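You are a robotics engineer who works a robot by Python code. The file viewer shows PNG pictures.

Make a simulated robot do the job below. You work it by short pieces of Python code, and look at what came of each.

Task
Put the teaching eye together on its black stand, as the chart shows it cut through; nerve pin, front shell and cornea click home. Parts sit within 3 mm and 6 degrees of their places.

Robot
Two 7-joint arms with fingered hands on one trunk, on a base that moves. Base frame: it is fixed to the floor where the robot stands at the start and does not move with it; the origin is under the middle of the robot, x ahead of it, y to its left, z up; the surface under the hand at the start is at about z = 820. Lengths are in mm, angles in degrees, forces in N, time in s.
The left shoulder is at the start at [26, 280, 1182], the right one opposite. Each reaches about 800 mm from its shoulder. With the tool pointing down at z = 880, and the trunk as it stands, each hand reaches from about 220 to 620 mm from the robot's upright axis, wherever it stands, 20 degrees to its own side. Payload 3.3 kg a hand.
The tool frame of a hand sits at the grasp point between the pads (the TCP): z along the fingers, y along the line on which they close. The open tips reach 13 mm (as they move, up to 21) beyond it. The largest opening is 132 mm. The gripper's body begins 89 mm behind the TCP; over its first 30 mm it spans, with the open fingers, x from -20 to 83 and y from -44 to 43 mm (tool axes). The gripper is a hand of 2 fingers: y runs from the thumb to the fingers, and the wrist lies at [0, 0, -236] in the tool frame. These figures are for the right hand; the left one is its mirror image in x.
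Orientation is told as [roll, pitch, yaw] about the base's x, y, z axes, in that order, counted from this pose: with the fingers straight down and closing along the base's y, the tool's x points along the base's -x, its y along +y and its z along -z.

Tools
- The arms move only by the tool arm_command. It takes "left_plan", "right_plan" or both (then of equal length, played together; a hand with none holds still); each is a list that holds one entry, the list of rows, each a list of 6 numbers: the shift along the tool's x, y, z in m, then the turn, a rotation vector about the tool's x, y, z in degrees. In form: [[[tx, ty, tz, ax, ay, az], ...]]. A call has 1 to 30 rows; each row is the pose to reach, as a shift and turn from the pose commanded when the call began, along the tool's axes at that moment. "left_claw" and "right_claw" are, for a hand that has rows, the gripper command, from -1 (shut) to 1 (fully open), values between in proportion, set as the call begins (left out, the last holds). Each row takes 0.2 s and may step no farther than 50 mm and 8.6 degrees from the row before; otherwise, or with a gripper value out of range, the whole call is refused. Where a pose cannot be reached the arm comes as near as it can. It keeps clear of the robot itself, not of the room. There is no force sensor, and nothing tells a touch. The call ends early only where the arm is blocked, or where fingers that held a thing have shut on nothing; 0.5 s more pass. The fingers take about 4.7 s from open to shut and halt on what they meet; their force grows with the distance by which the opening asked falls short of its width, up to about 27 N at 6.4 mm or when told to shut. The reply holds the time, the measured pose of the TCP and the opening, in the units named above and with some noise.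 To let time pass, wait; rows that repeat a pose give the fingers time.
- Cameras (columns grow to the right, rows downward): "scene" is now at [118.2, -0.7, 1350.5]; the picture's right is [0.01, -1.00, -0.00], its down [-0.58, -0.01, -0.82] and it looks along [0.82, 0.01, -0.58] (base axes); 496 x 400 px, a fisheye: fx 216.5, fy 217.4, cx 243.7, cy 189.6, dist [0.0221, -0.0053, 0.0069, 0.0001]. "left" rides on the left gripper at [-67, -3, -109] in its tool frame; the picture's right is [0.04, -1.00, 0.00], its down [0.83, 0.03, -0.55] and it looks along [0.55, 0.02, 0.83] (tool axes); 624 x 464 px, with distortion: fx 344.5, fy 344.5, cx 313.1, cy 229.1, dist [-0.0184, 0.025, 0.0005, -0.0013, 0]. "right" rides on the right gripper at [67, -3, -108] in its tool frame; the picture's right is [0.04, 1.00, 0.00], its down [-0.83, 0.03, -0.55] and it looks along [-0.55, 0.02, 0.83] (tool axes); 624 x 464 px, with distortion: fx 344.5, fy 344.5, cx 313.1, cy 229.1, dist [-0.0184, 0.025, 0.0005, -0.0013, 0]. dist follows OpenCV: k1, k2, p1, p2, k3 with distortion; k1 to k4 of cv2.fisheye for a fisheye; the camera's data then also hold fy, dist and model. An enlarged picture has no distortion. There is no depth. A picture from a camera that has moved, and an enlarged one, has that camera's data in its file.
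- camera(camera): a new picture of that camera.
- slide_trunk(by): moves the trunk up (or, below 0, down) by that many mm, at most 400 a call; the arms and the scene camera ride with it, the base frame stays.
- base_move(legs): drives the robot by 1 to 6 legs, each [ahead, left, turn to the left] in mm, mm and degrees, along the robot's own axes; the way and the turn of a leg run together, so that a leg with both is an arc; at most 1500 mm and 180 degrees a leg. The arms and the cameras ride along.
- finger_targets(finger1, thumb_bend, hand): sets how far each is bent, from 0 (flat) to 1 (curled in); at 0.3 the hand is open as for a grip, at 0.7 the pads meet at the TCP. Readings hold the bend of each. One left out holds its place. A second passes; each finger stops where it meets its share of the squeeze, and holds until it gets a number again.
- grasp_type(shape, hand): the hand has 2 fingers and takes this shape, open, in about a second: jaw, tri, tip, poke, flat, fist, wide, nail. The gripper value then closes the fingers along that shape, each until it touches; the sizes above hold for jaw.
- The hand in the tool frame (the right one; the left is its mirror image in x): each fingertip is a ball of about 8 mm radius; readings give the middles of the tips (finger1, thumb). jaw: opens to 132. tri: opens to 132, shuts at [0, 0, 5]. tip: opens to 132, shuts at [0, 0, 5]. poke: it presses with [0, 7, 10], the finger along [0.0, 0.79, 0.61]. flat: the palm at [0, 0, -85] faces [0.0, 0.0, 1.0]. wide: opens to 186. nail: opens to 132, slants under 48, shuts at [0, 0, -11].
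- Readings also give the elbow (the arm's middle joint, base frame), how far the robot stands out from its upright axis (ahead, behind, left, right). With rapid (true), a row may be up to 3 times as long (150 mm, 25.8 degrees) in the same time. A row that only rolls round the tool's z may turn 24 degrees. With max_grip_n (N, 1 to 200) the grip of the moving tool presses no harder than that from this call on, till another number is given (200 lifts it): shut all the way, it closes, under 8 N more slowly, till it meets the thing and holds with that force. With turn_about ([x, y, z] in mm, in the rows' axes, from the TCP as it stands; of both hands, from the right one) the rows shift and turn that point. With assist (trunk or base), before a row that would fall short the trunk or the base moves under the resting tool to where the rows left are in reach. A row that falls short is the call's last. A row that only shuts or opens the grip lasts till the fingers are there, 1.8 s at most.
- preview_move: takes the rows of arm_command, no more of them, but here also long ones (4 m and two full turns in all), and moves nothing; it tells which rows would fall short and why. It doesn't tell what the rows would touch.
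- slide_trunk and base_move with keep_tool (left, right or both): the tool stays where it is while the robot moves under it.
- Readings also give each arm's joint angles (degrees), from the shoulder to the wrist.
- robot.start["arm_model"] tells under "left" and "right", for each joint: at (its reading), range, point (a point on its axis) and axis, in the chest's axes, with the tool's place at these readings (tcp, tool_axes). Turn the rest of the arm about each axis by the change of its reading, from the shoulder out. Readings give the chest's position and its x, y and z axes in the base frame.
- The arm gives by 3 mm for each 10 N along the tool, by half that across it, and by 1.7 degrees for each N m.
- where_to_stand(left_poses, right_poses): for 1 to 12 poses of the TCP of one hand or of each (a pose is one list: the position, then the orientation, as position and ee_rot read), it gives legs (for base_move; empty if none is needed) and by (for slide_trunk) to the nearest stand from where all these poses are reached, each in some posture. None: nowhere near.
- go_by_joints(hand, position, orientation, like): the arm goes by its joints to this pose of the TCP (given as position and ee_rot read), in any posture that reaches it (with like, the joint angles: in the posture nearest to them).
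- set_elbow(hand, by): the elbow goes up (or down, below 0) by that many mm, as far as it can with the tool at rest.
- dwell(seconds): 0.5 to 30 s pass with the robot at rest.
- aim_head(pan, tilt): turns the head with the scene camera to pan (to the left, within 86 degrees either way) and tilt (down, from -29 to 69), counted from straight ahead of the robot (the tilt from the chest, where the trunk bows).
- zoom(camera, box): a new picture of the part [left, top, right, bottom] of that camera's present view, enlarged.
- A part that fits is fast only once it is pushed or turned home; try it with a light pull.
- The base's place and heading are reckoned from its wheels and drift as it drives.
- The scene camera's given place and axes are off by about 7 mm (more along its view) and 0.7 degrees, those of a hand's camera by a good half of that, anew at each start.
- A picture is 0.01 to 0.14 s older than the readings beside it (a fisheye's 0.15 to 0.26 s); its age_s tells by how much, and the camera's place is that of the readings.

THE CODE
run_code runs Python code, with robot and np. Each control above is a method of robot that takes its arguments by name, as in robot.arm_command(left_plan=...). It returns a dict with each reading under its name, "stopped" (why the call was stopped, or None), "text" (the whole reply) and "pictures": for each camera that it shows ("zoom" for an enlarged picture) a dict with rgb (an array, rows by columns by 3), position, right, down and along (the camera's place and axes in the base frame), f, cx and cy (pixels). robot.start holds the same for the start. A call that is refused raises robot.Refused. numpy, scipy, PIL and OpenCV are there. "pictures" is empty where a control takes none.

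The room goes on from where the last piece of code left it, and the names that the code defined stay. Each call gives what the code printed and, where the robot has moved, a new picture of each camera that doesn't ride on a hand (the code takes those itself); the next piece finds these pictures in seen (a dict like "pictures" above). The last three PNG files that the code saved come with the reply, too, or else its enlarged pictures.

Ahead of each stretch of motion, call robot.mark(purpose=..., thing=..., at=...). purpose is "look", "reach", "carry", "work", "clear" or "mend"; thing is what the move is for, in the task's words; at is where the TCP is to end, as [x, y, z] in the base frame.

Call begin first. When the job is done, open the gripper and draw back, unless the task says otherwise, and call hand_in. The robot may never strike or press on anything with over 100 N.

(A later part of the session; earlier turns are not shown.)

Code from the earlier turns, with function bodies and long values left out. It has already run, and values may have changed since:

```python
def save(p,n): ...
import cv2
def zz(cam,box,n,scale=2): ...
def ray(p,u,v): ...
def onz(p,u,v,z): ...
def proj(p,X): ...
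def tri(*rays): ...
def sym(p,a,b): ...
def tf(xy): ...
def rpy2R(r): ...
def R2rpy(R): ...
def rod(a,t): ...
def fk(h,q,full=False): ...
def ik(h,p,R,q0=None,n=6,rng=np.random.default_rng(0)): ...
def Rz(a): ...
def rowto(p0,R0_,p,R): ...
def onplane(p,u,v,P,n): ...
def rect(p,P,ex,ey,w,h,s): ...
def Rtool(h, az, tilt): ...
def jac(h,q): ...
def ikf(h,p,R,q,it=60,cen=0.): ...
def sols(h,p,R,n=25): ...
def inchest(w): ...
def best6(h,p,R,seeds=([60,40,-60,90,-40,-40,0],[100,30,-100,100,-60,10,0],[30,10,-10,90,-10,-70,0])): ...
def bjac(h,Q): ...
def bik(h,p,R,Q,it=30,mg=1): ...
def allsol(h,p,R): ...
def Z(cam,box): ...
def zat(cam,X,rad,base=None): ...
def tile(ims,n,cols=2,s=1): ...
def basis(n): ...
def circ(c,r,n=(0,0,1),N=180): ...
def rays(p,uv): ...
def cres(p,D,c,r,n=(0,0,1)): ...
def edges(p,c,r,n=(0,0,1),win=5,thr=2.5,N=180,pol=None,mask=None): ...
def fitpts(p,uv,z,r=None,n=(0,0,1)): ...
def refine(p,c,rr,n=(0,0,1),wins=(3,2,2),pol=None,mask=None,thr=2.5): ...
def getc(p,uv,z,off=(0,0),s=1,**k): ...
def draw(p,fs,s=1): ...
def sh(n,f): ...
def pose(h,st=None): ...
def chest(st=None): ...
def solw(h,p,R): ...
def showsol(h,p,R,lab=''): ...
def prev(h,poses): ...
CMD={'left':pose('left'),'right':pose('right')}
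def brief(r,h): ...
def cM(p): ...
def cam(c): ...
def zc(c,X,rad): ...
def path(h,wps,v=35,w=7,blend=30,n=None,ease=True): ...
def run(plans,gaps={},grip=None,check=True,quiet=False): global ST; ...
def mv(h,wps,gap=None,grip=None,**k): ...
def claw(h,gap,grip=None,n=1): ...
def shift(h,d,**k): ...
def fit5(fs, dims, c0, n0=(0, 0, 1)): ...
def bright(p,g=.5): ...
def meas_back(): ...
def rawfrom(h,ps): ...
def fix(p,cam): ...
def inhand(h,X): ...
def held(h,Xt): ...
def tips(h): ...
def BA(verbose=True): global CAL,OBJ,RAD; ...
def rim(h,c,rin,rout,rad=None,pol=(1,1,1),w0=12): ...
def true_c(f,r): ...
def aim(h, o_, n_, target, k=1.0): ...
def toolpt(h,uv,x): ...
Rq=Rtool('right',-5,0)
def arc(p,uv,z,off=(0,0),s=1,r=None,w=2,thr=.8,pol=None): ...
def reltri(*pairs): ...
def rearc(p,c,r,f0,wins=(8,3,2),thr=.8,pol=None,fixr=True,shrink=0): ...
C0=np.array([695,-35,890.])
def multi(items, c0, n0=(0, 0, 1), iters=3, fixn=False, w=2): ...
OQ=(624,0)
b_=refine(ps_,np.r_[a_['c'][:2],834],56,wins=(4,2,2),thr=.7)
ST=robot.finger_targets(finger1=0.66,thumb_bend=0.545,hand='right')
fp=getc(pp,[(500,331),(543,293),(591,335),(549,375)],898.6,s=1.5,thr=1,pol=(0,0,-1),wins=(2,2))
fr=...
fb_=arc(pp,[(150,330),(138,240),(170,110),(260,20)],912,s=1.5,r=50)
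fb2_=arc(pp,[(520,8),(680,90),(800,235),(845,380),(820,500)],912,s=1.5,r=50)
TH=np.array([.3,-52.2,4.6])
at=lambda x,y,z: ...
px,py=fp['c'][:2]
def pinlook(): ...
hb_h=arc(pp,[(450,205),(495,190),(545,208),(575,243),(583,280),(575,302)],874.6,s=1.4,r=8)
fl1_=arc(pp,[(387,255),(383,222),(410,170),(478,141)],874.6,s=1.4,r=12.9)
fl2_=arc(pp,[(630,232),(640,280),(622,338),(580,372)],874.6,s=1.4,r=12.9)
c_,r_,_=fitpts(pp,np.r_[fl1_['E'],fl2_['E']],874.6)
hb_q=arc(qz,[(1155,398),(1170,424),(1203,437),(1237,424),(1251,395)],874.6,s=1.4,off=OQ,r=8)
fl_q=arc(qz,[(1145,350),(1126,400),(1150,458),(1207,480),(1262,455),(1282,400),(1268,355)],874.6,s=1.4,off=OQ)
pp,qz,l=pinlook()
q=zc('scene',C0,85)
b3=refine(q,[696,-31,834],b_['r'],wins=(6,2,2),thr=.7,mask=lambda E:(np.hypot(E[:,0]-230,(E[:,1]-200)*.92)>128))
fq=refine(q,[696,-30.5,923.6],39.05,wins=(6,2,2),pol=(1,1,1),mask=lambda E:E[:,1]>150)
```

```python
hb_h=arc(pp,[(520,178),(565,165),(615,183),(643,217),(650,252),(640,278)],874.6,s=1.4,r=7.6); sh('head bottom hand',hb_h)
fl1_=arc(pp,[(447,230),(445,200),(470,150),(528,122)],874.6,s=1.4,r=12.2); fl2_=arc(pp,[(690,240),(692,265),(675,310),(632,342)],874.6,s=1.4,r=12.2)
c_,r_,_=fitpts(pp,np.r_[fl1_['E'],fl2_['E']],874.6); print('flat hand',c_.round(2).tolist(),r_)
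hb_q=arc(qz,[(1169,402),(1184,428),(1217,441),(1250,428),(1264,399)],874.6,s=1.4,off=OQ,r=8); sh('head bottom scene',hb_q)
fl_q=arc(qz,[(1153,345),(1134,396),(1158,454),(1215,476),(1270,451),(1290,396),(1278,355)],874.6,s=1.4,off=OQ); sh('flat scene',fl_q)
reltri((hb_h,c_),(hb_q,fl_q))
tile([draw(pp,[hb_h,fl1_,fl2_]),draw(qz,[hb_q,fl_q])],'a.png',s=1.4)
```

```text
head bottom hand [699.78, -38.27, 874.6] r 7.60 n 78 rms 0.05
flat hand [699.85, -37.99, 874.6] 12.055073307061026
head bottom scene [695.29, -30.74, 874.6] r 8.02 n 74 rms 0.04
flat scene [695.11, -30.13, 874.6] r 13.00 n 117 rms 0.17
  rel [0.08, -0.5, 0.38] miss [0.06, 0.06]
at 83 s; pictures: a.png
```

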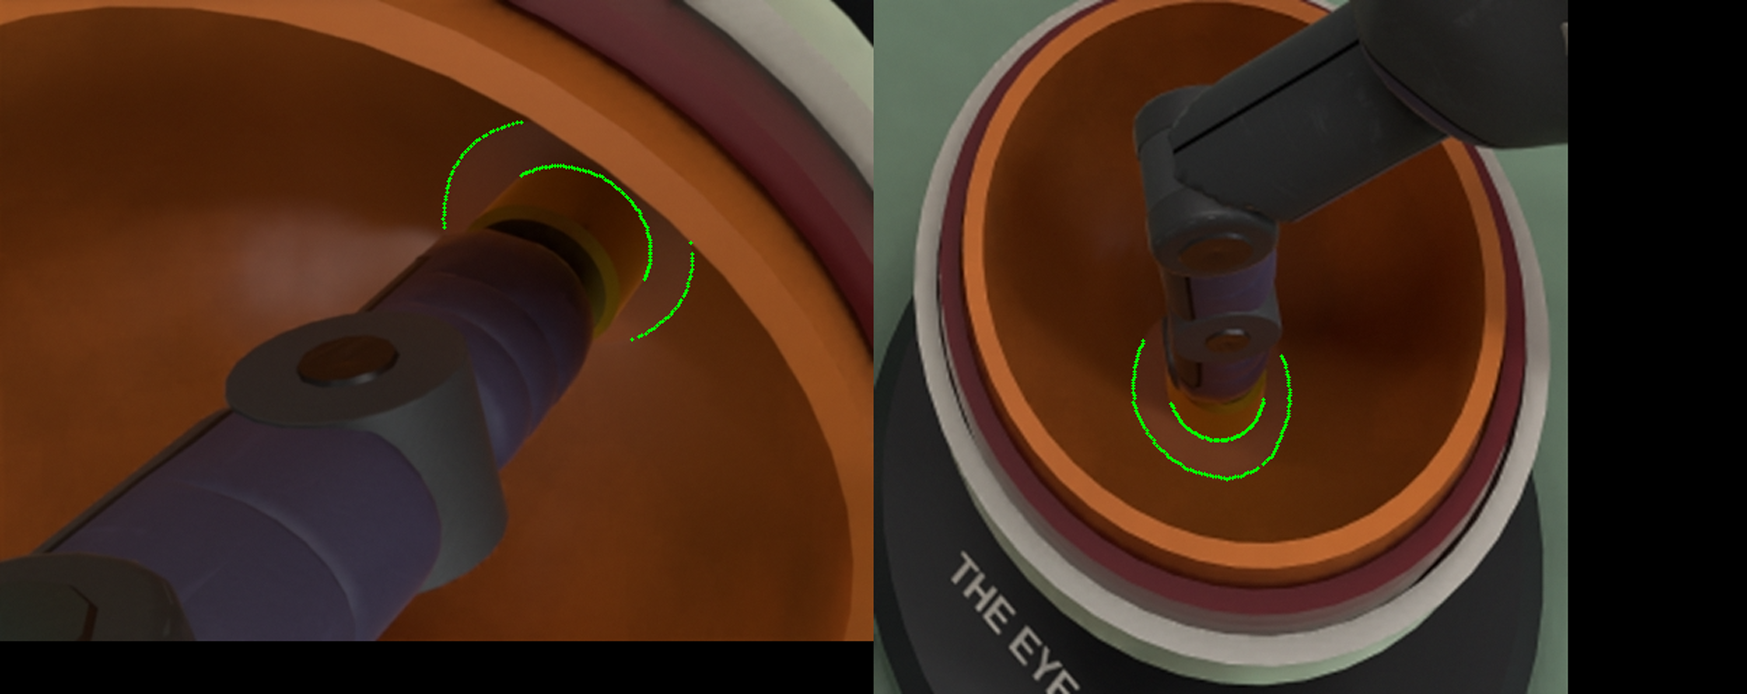

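```python
robot.mark(purpose='reach',thing='retina',at=[696,-30.3,929.3])
ps=[at(695.9,-33.6,887),at(696.1,-31.6,893),at(696.1,-31.2,908)]; c_=CMD['right']; CMD['right']=ps[-1]
ps+=path('right',[at(696.1,-31.2,946),([696,-30.3,951],Rq),([696,-30.3,929.3],Rq)],v=18,blend=[8,6]); CMD['right']=c_
run({'right':ps},{'right':93})
pw=zc('right',[696,-31,905],62); l0=zc('left',[696,-31,880],85); pz=zc('right',[696,-31,880],18); qz=zc('scene',[696,-31,890],20)
print(tips('right'))
tile([draw(pw,[(t,8,t-pw['position']) for t in tips('right')]),pz,l0,qz],'a.png',s=1.2)
```

```text
t 85.9 stopped: None right [697.0, -30.0, 929.6] [0.1, -0.2, 175.1] gap 91.2 bend [0.42, 0.43] tips [[-0.3, 54.0, 4.7], [0.0, -54.8, 5.1]] 
  q [117.2, -2.5, -105.6, 108.2, -66.3, 19.0, -74.1] chest [418.4, 63.3, 1183.3] [406.6, 66.6, -9.7]
  rows 11 err [1.0, 0.3, 0.3] [-0.08, 0.21, 0.1]
[[691.  -84.1 924.6]
 [700.8  24.3 924.2]]
at 86 s; pictures: scene, a.png
```

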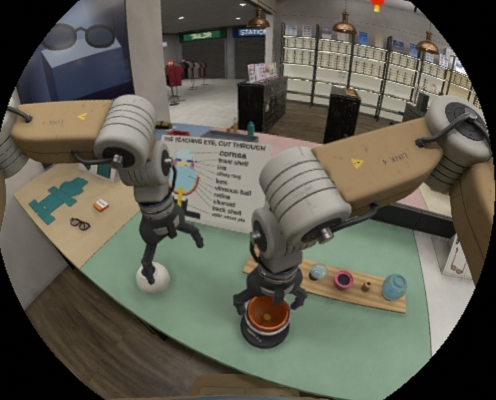

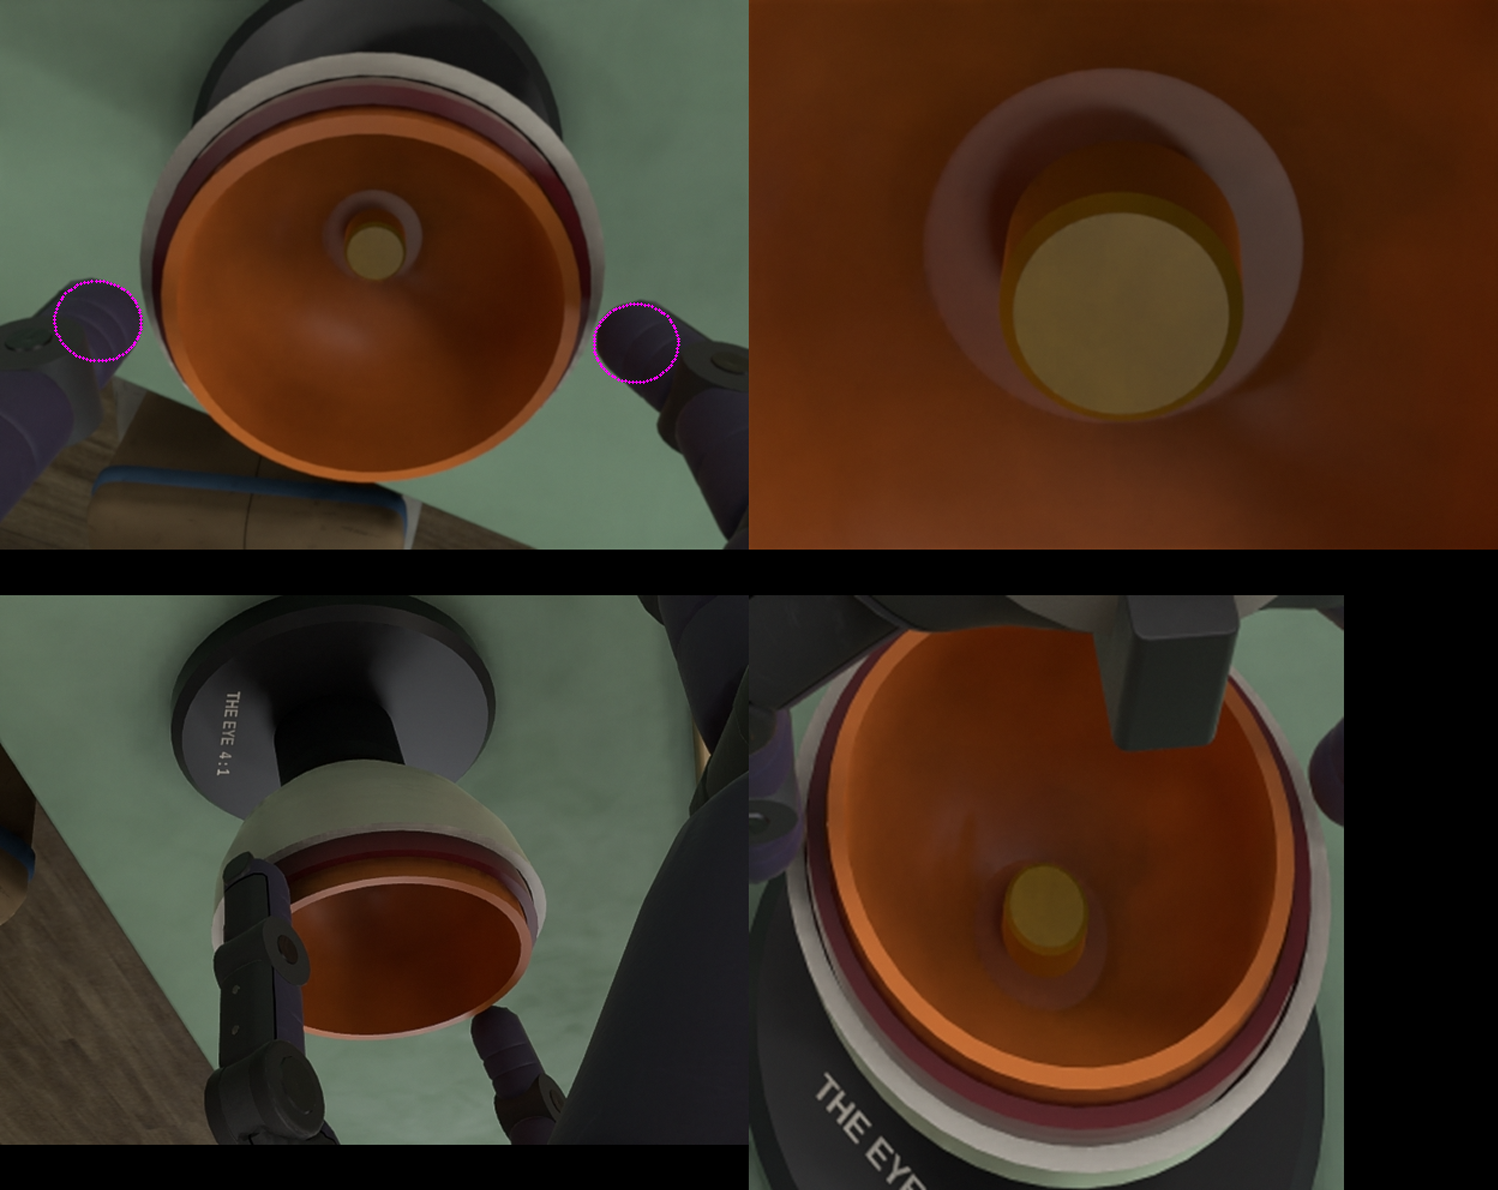

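```python
fp=getc(pz,[(1013,313),(1120,212),(1230,313),(1120,414)],885.8,off=(624,0),s=1.2,thr=1,pol=(0,0,-1)); sh('pin top',fp); print(true_c(fp,7.03))
ffl=arc(pz,[(990,375),(923,250),(975,122),(1112,67),(1250,120),(1303,245),(1250,365)],874.6,s=1.2,off=(624,0)); sh('flat',ffl)
robot.mark(purpose='work',thing='optic nerve pin',at=[696,-30.3,933.3])
claw('right',0,grip=9)
l1=zc('left',[696,-31,880],85)
shift('right',[0,0,4],n=2)
l2=zc('left',[696,-31,880],85); pw=zc('right',[696,-31,905],62)
def mixd(a,b):
    A=cv2.cvtColor(bright(a,.6),cv2.COLOR_RGB2GRAY);B=cv2.cvtColor(bright(b,.6),cv2.COLOR_RGB2GRAY); return np.dstack([A,B,B])
tile([mixd(l1,l2),pw],'a.png',s=1.5)
```

```text
pin top [696.13, -30.85, 885.8] r 7.02 n 180 rms 0.01
[696.  -30.8 885.5]
flat [695.88, -30.29, 874.6] r 12.93 n 125 rms 0.03
t 87.3 stopped: None right [694.7, -30.7, 930.2] [0.0, -0.1, 175.1] gap 78.8 bend [0.47, 0.46] tips [[0.1, 46.9, 4.7], [0.3, -48.7, 4.4]] 
  q [117.3, -2.3, -105.5, 108.3, -66.3, 19.0, -74.1] chest [418.2, 63.2, 1183.3] [406.6, 66.6, -9.7]
  rows 1 err [-1.3, -0.4, 0.9] [0.01, 0.1, 0.1]
t 88.2 stopped: None right [697.5, -29.9, 933.8] [-0.1, 0.0, 175.2] gap 68.3 bend [0.5, 0.49] tips [[-0.2, 40.9, 5.3], [0.1, -44.5, 4.6]] 
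  q [117.7, -2.2, -105.2, 108.2, -66.5, 19.5, -74.2] chest [418.2, 63.0, 1183.3] [406.6, 66.6, -9.7]
  rows 2 err [1.5, 0.4, 0.5] [0.1, -0.01, 0.2]
at 88 s; pictures: scene, a.png
```

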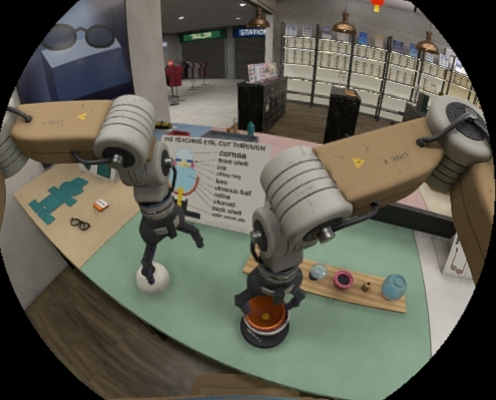

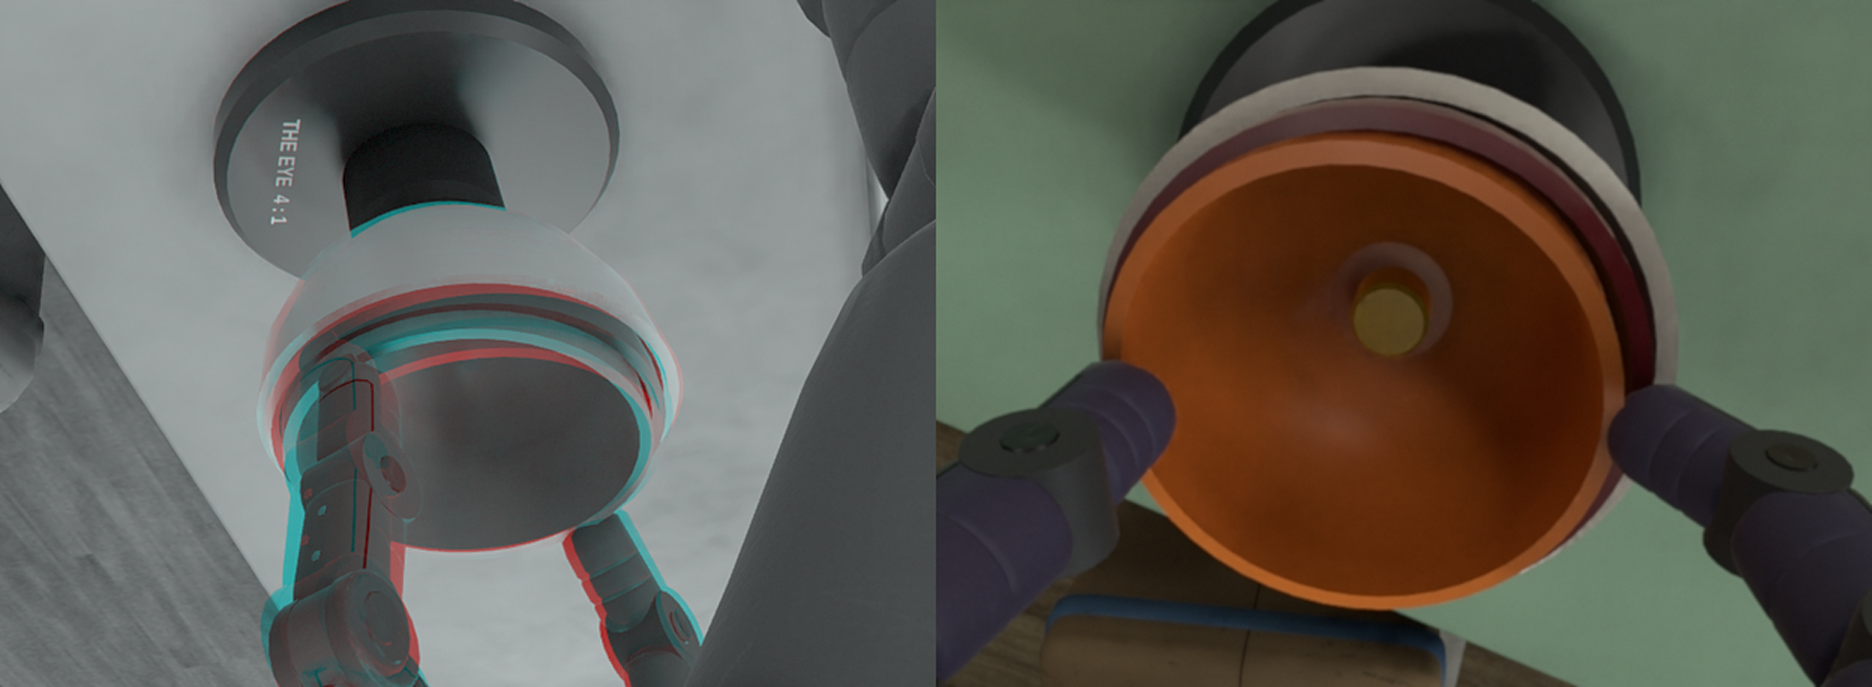

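```python
robot.mark(purpose='clear',thing='retina',at=[696,-30.3,948])
p0=CMD['right'][0]; run({'right':[(p0+[0,0,d],Rq) for d in (7,12,14)]},{'right':90})
l3=zc('left',[696,-31,880],85); pw=zc('right',[696,-31,905],62); pz=zc('right',[696,-31,880],18); q=zc('scene',C0,85)
b3=refine(q,[696,-31,834],b_['r'],wins=(6,2,2),thr=.7,mask=lambda E:(np.hypot(E[:,0]-230,(E[:,1]-200)*.92)>128)); sh('base top now',b3)
fq=refine(q,[696,-30.5,912.2],50,wins=(4,2,2),pol=(-1,0,-1),mask=lambda E:E[:,1]>150); sh('back rim',fq)
fq=refine(q,[696,-30.5,923.6],39.05,wins=(6,2,2),pol=(1,1,1),mask=lambda E:E[:,1]>150); sh('ret rim',fq)
fp=refine(pz,[696,-30.8,885.5],7.03,wins=(14,4,2),pol=(0,0,-1),thr=1); sh('pin',fp); print(true_c(fp,7.03))
tile([mixd(l0,l3),pw,draw(pz,[fp]),q],'a.png',s=1.3)
```

```text
t 89.2 stopped: None right [696.7, -29.5, 947.2] [0.0, 0.0, 175.2] gap 85.7 bend [0.43, 0.44] tips [[-0.5, 51.0, 5.3], [0.5, -53.2, 4.6]] 
  q [119.4, -1.8, -103.8, 108.2, -67.3, 21.6, -74.3] chest [418.2, 63.4, 1183.3] [406.6, 66.7, -9.7]
  rows 3 err [0.7, 0.8, -0.1] [0.0, 0.0, 0.2]
base top now [696.63, -29.97, 834.0] r 57.94 n 44 rms 0.19
back rim [696.22, -30.46, 912.2] r 51.04 n 12 rms 0.19
ret rim [695.77, -30.56, 923.6] r 39.46 n 23 rms 0.22
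pin [695.95, -30.55, 885.5] r 7.24 n 17 rms 0.09
[697.9 -30.7 890.5]
at 89 s; pictures: scene, a.png
```

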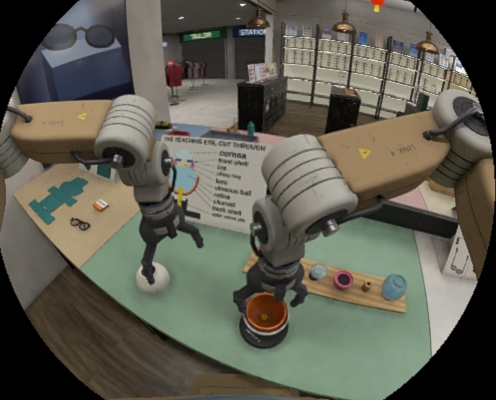

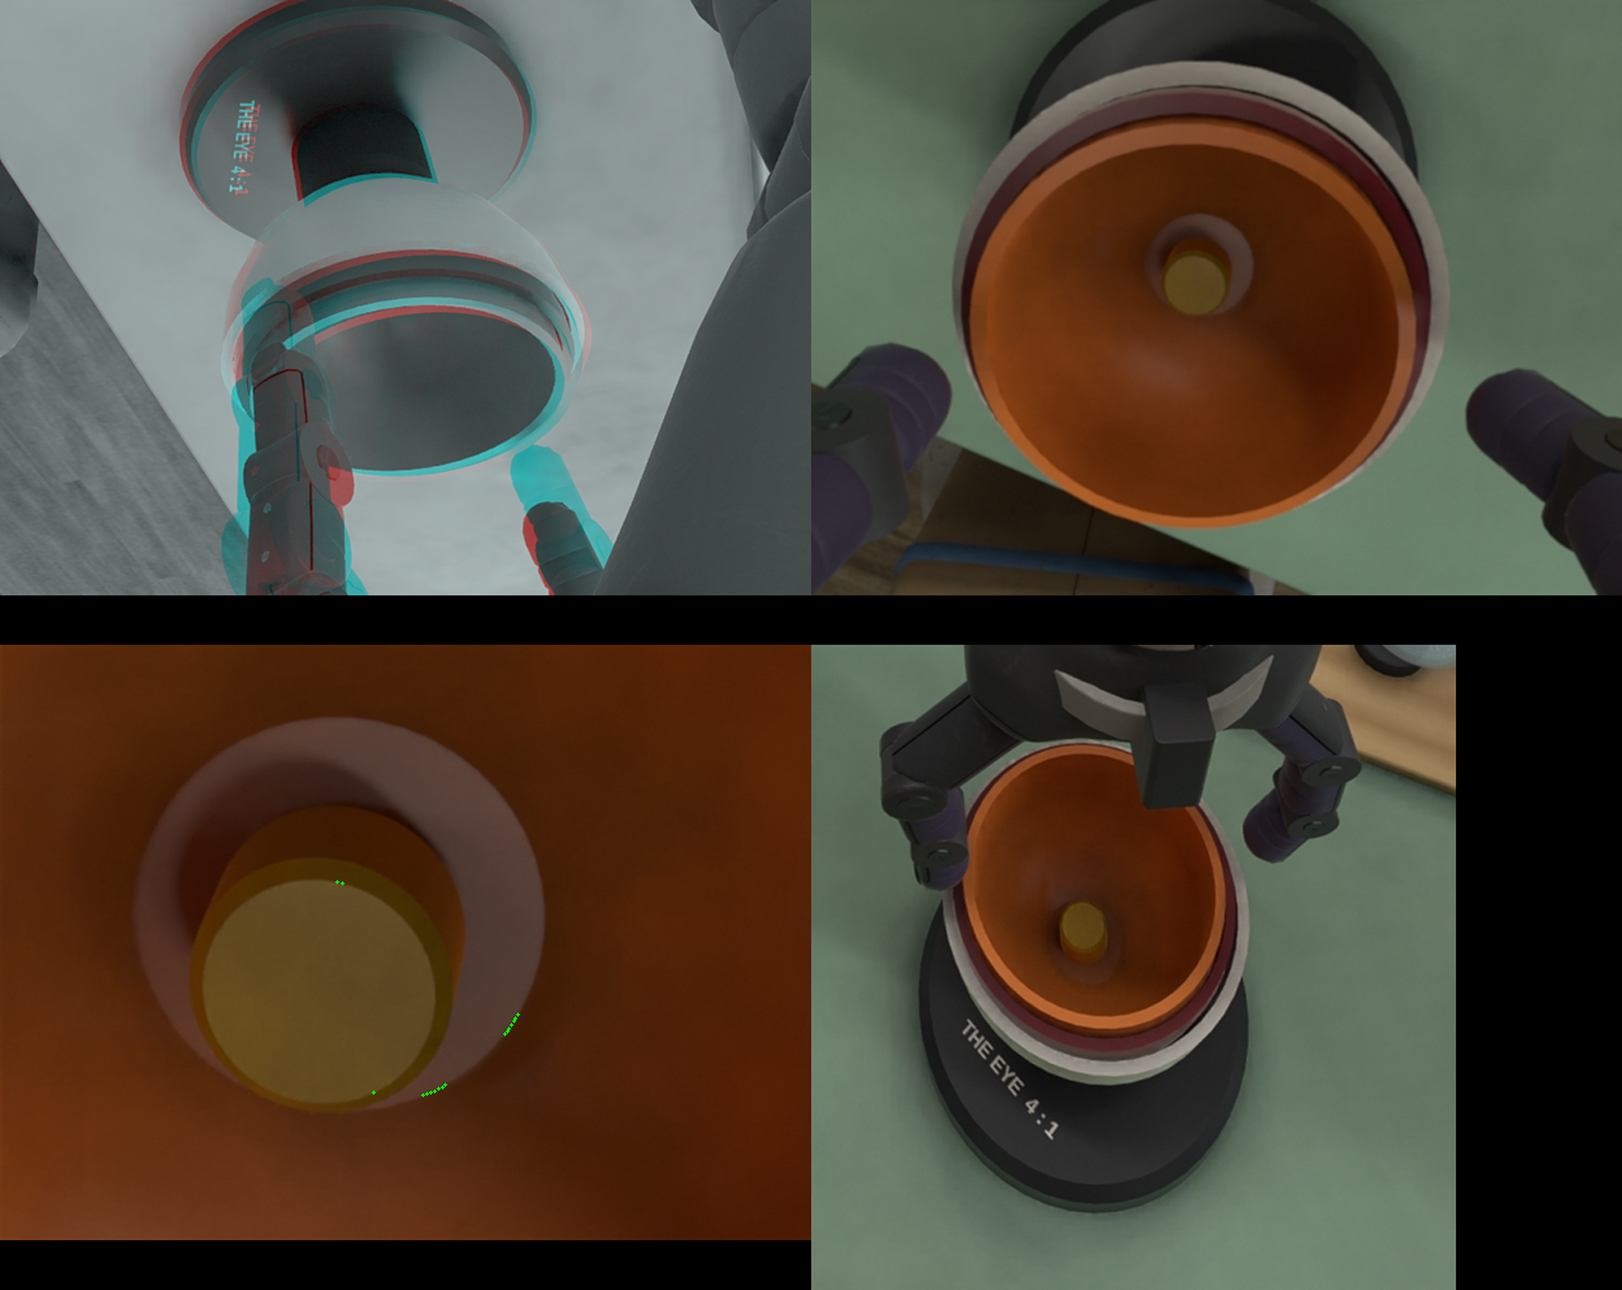

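```python
pz=zc('right',[696,-27,880],18); qz=zc('scene',[696,-27,890],20); q=zc('scene',C0,85); pw=zc('right',[696,-27,905],62)
b3=arc(q,[(965,875),(930,980),(960,1100),(1030,1175),(1100,1190),(1190,1145),(1238,1030)],834,s=1.3,off=(624,496),w=3); b3=refine(q,b3['c'],b_['r'],wins=(3,2,2),thr=.7,mask=lambda E:(np.hypot(E[:,0]-220,(E[:,1]-205)*.92)>128)); sh('base top now',b3)
fq=refine(q,np.r_[b3['c'][:2],912.2],50,wins=(6,3,2),pol=(-1,0,-1),mask=lambda E:E[:,1]>190); sh('back rim',fq)
fq=refine(q,np.r_[fq['c'][:2]+[0,1],923.6],39.05,wins=(6,2,2),pol=(1,1,1),mask=lambda E:E[:,1]>150); sh('ret rim',fq)
fp=refine(pz,[695,-25.8,885.5],7.03,wins=(20,6,2),pol=(0,0,-1),thr=1); sh('pin',fp); print(true_c(fp,7.03))
ffl=refine(pz,[695.6,-27,874.6],12.93,wins=(20,6,2),pol=(0,0,-1),thr=1,mask=lambda E:E[:,1]<290); sh('flat',ffl)
fpq=refine(qz,[695,-25.8,885.5],7.03,wins=(8,3,2),pol=(0,-1,-1),thr=1); sh('pin scene',fpq)
tile([draw(pz,[fp,ffl]),draw(qz,[fpq]),draw(q,[b3,fq])],'a.png',s=1.3)
```

```text
base top now [695.42, -27.91, 834.0] r 55.84 n 89 rms 0.08
back rim [695.53, -26.75, 912.2] r 49.95 n 80 rms 0.09
ret rim [695.8, -25.65, 923.6] r 38.85 n 97 rms 0.06
pin [695.51, -25.59, 885.5] r 7.08 n 180 rms 0.08
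[695.9 -25.7 886.6]
flat [695.98, -26.6, 874.6] r 13.00 n 121 rms 0.04
pin scene [696.02, -25.03, 885.5] r 7.03 n 180 rms 0.09
at 89 s; pictures: a.png
```

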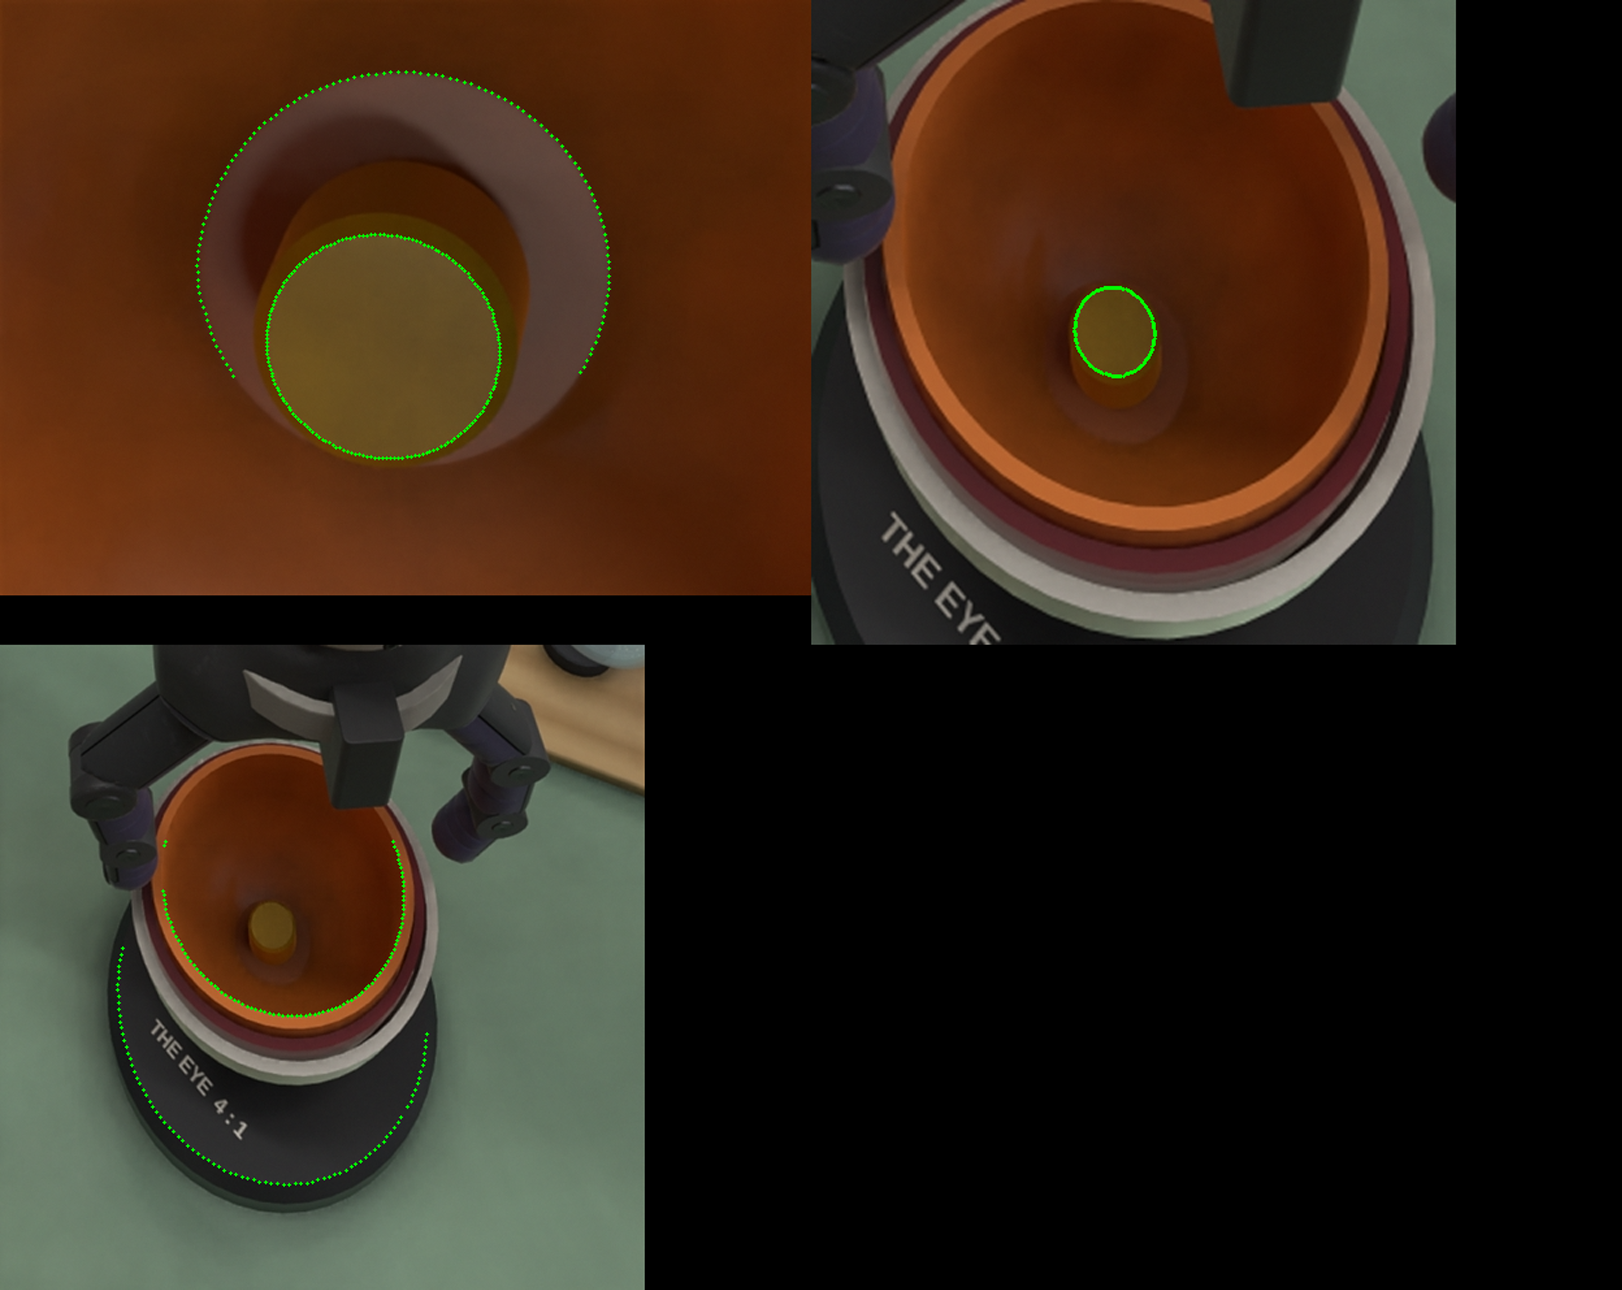

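```python
robot.mark(purpose='mend',thing='optic nerve pin',at=[696.2,-26.2,922])
p0=CMD['right'][0]; t=np.array([696.2,-26.2,940])
run({'right':[(p0+(t-p0)*s,Rq) for s in np.linspace(.1,1,10)]},{'right':24},grip=15)
assert ST['right_finger_gap']<30
mv('right',[([696.2,-26.2,922],Rq)],n=3)
pw=zc('right',[696,-27,910],62); l1=zc('left',[696,-31,880],85)
print(tips('right'))
tile([draw(pw,[(t,8,t-pw['position']) for t in tips('right')]+[([696.2,-26.2,923.6],39.05)]),l1],'a.png',s=1.4)
```

```text
t 92.9 stopped: None right [697.0, -25.5, 940.6] [0.0, 0.0, 175.2] gap 22.8 bend [0.63, 0.63] tips [[0.0, 19.9, 5.2], [0.5, -20.6, 4.9]] 
  q [118.4, -2.8, -104.3, 107.6, -67.0, 20.7, -74.0] chest [418.2, 63.4, 1183.3] [406.6, 66.6, -9.7]
  rows 10 err [0.8, 0.7, 0.6] [0.0, 0.0, 0.2]
t 93.8 stopped: None right [696.5, -25.9, 920.5] [0.0, 0.0, 175.2] gap 22.8 bend [0.63, 0.63] tips [[0.0, 19.9, 5.2], [0.5, -20.6, 4.9]] 
  q [116.0, -3.5, -106.0, 107.4, -66.1, 17.9, -73.9] chest [418.3, 63.5, 1183.3] [406.6, 66.6, -9.7]
  rows 3 err [0.3, 0.3, -1.5] [0.0, 0.0, 0.2]
[[694.5 -46.  916.8]
 [698.5  -5.7 917.1]]
at 94 s; pictures: scene, a.png
```

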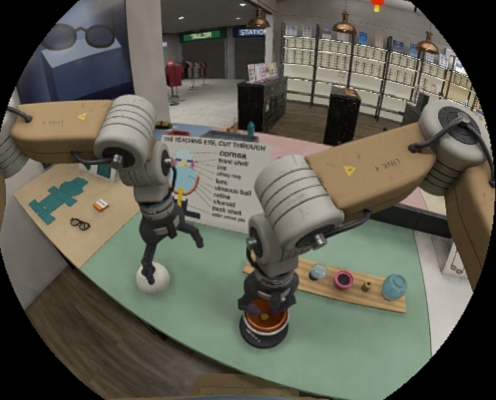

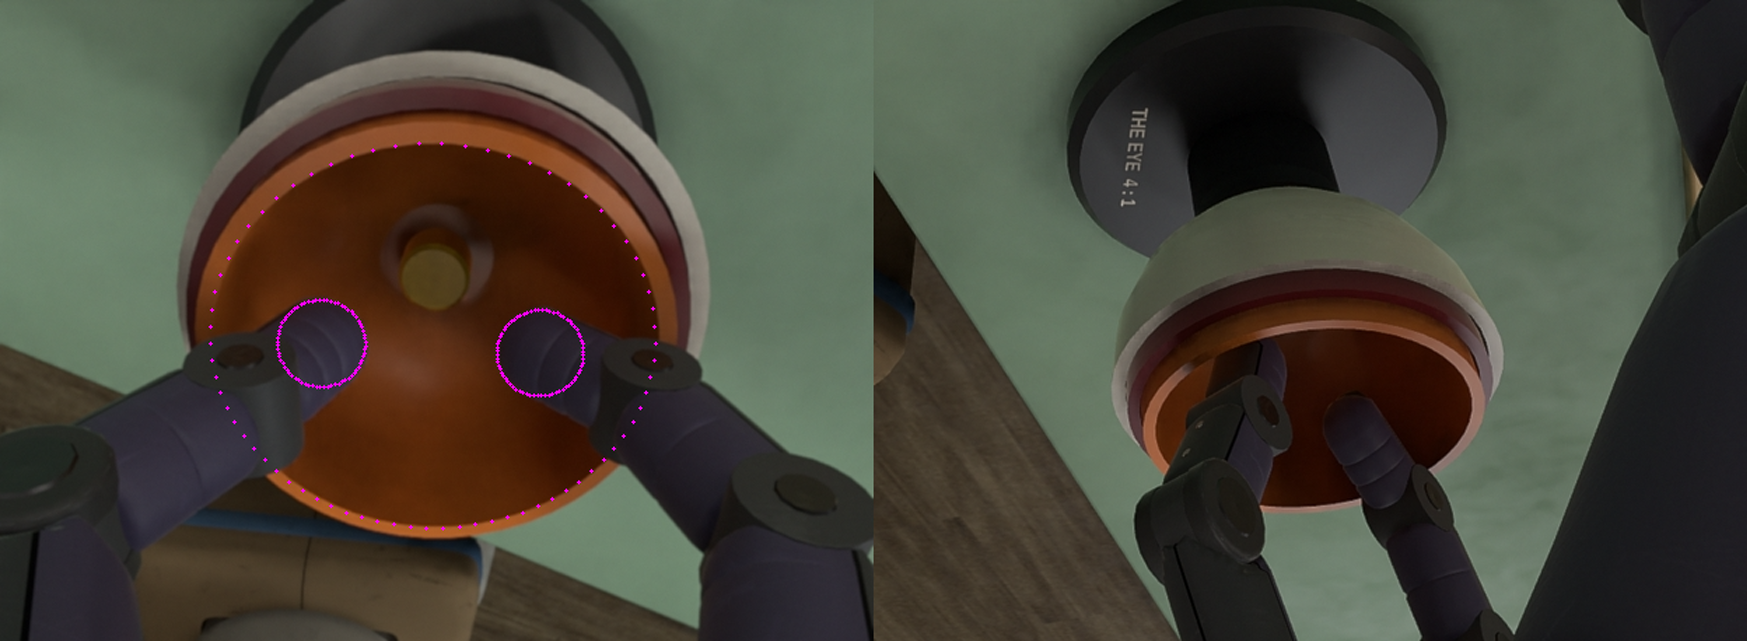

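```python
claw('right',46)
l1=zc('left',[696,-31,880],85)
p0=CMD['right'][0]; run({'right':[(p0+d,Rq) for d in np.array([[0,-1,2],[0,-1.8,5],[0,-1.9,8]])]})
l2=zc('left',[696,-31,880],85); pw=zc('right',[696,-27,915],62)
tile([mixd(l1,l2),pw],'a.png',s=1.5)
```

```text
t 95.9 stopped: None right [695.8, -26.5, 923.4] [0.3, 0.1, 175.1] gap 43.6 bend [0.58, 0.56] tips [[0.2, 28.3, 5.7], [-0.2, -29.2, 4.0]] 
  q [116.4, -3.6, -105.9, 107.3, -66.5, 18.5, -74.0] chest [417.7, 65.4, 1183.4] [406.6, 66.6, -9.7]
  rows 1 err [-0.4, -0.3, 1.4] [-0.31, -0.07, 0.1]
t 97.1 stopped: None right [695.1, -27.5, 930.0] [0.2, 0.1, 175.1] gap 47.1 bend [0.56, 0.56] tips [[0.0, 31.5, 5.9], [0.1, -32.1, 4.6]] 
  q [117.2, -2.8, -105.2, 107.9, -66.7, 19.1, -74.0] chest [418.2, 65.5, 1183.2] [406.6, 66.7, -9.7]
  rows 3 err [-1.1, 0.6, 0.0] [-0.21, -0.08, 0.1]
at 97 s; pictures: scene, a.png
```

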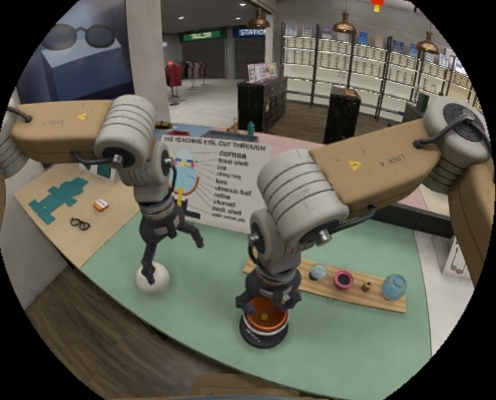

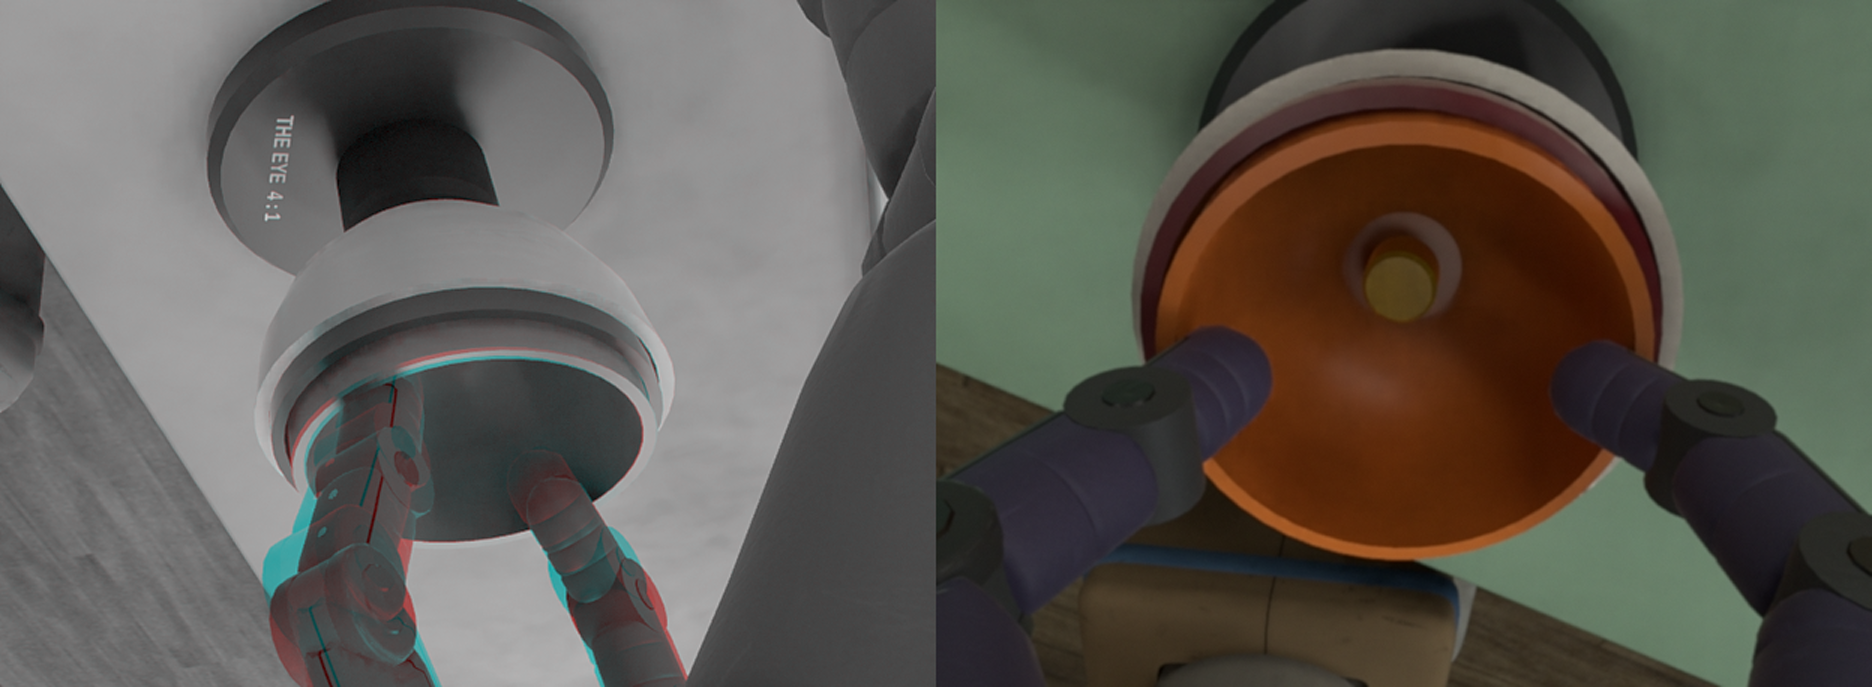

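```python
p0=CMD['right'][0]
run({'right':[(p0+[0,.6,-1.2],Rq)]*4},{'right':57},grip=20)
l1=zc('left',[696,-31,880],85)
p0=CMD['right'][0]; run({'right':[(p0+d,Rq) for d in np.array([[0,-.3,2],[0,-.6,5]])]})
l2=zc('left',[696,-31,880],85); pw=zc('right',[696,-27,915],62)
tile([mixd(l1,l2),pw],'a.png',s=1.5)
```

```text
t 98.8 stopped: None right [696.7, -27.0, 929.4] [0.3, 0.1, 175.1] gap 51.7 bend [0.56, 0.53] tips [[-1.0, 30.3, 3.4], [-0.2, -33.6, 3.2]] 
  q [117.1, -3.2, -105.3, 107.5, -66.7, 19.2, -74.0] chest [418.1, 65.3, 1183.3] [406.6, 66.6, -9.7]
  rows 4 err [0.5, 0.5, 0.6] [-0.31, -0.07, 0.1]
t 99.7 stopped: None right [696.3, -26.7, 932.3] [0.1, 0.1, 175.1] gap 50.8 bend [0.56, 0.53] tips [[-0.5, 31.3, 4.3], [-0.2, -33.6, 3.2]] 
  q [117.4, -2.9, -105.0, 107.7, -66.8, 19.4, -74.0] chest [419.3, 65.7, 1182.4] [406.6, 66.7, -9.7]
  rows 2 err [0.1, 1.4, -1.5] [-0.11, -0.09, 0.1]
at 100 s; pictures: scene, a.png
```

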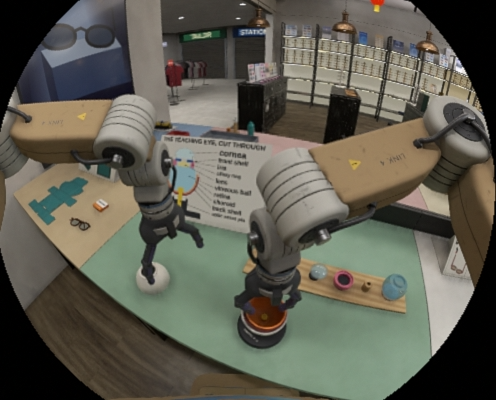

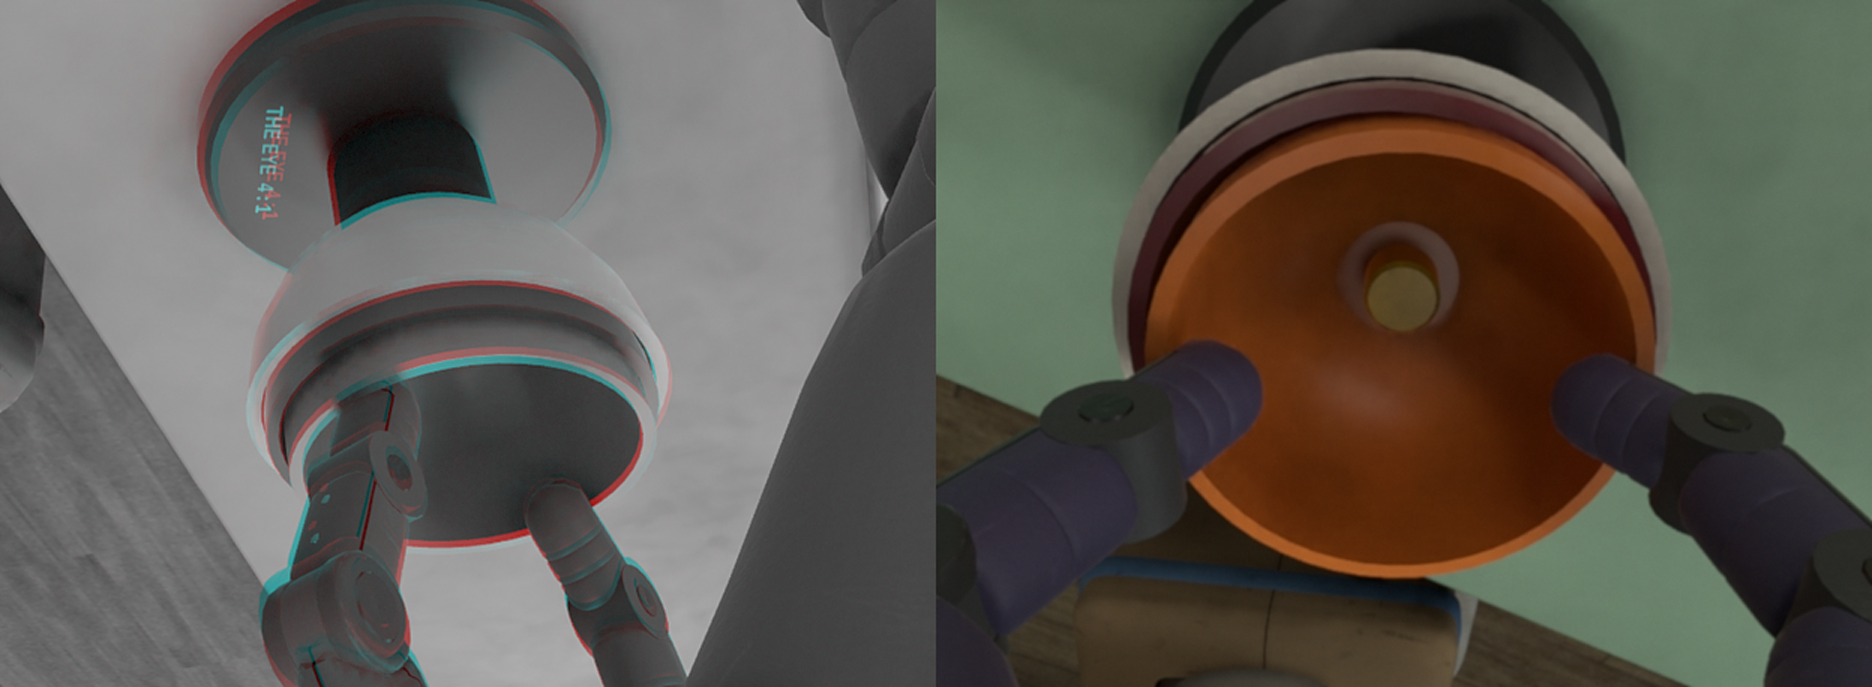

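```python
q=zc('scene',[696,-25,880],85); pz=zc('right',[696,-26,885],18); pw=zc('right',[696,-25,880],78); l2=zc('left',[696,-25,875],92)
tile([pw,q,l2,pz],'a.png',s=1.4)
```

```text
at 102 s; pictures: a.png
```

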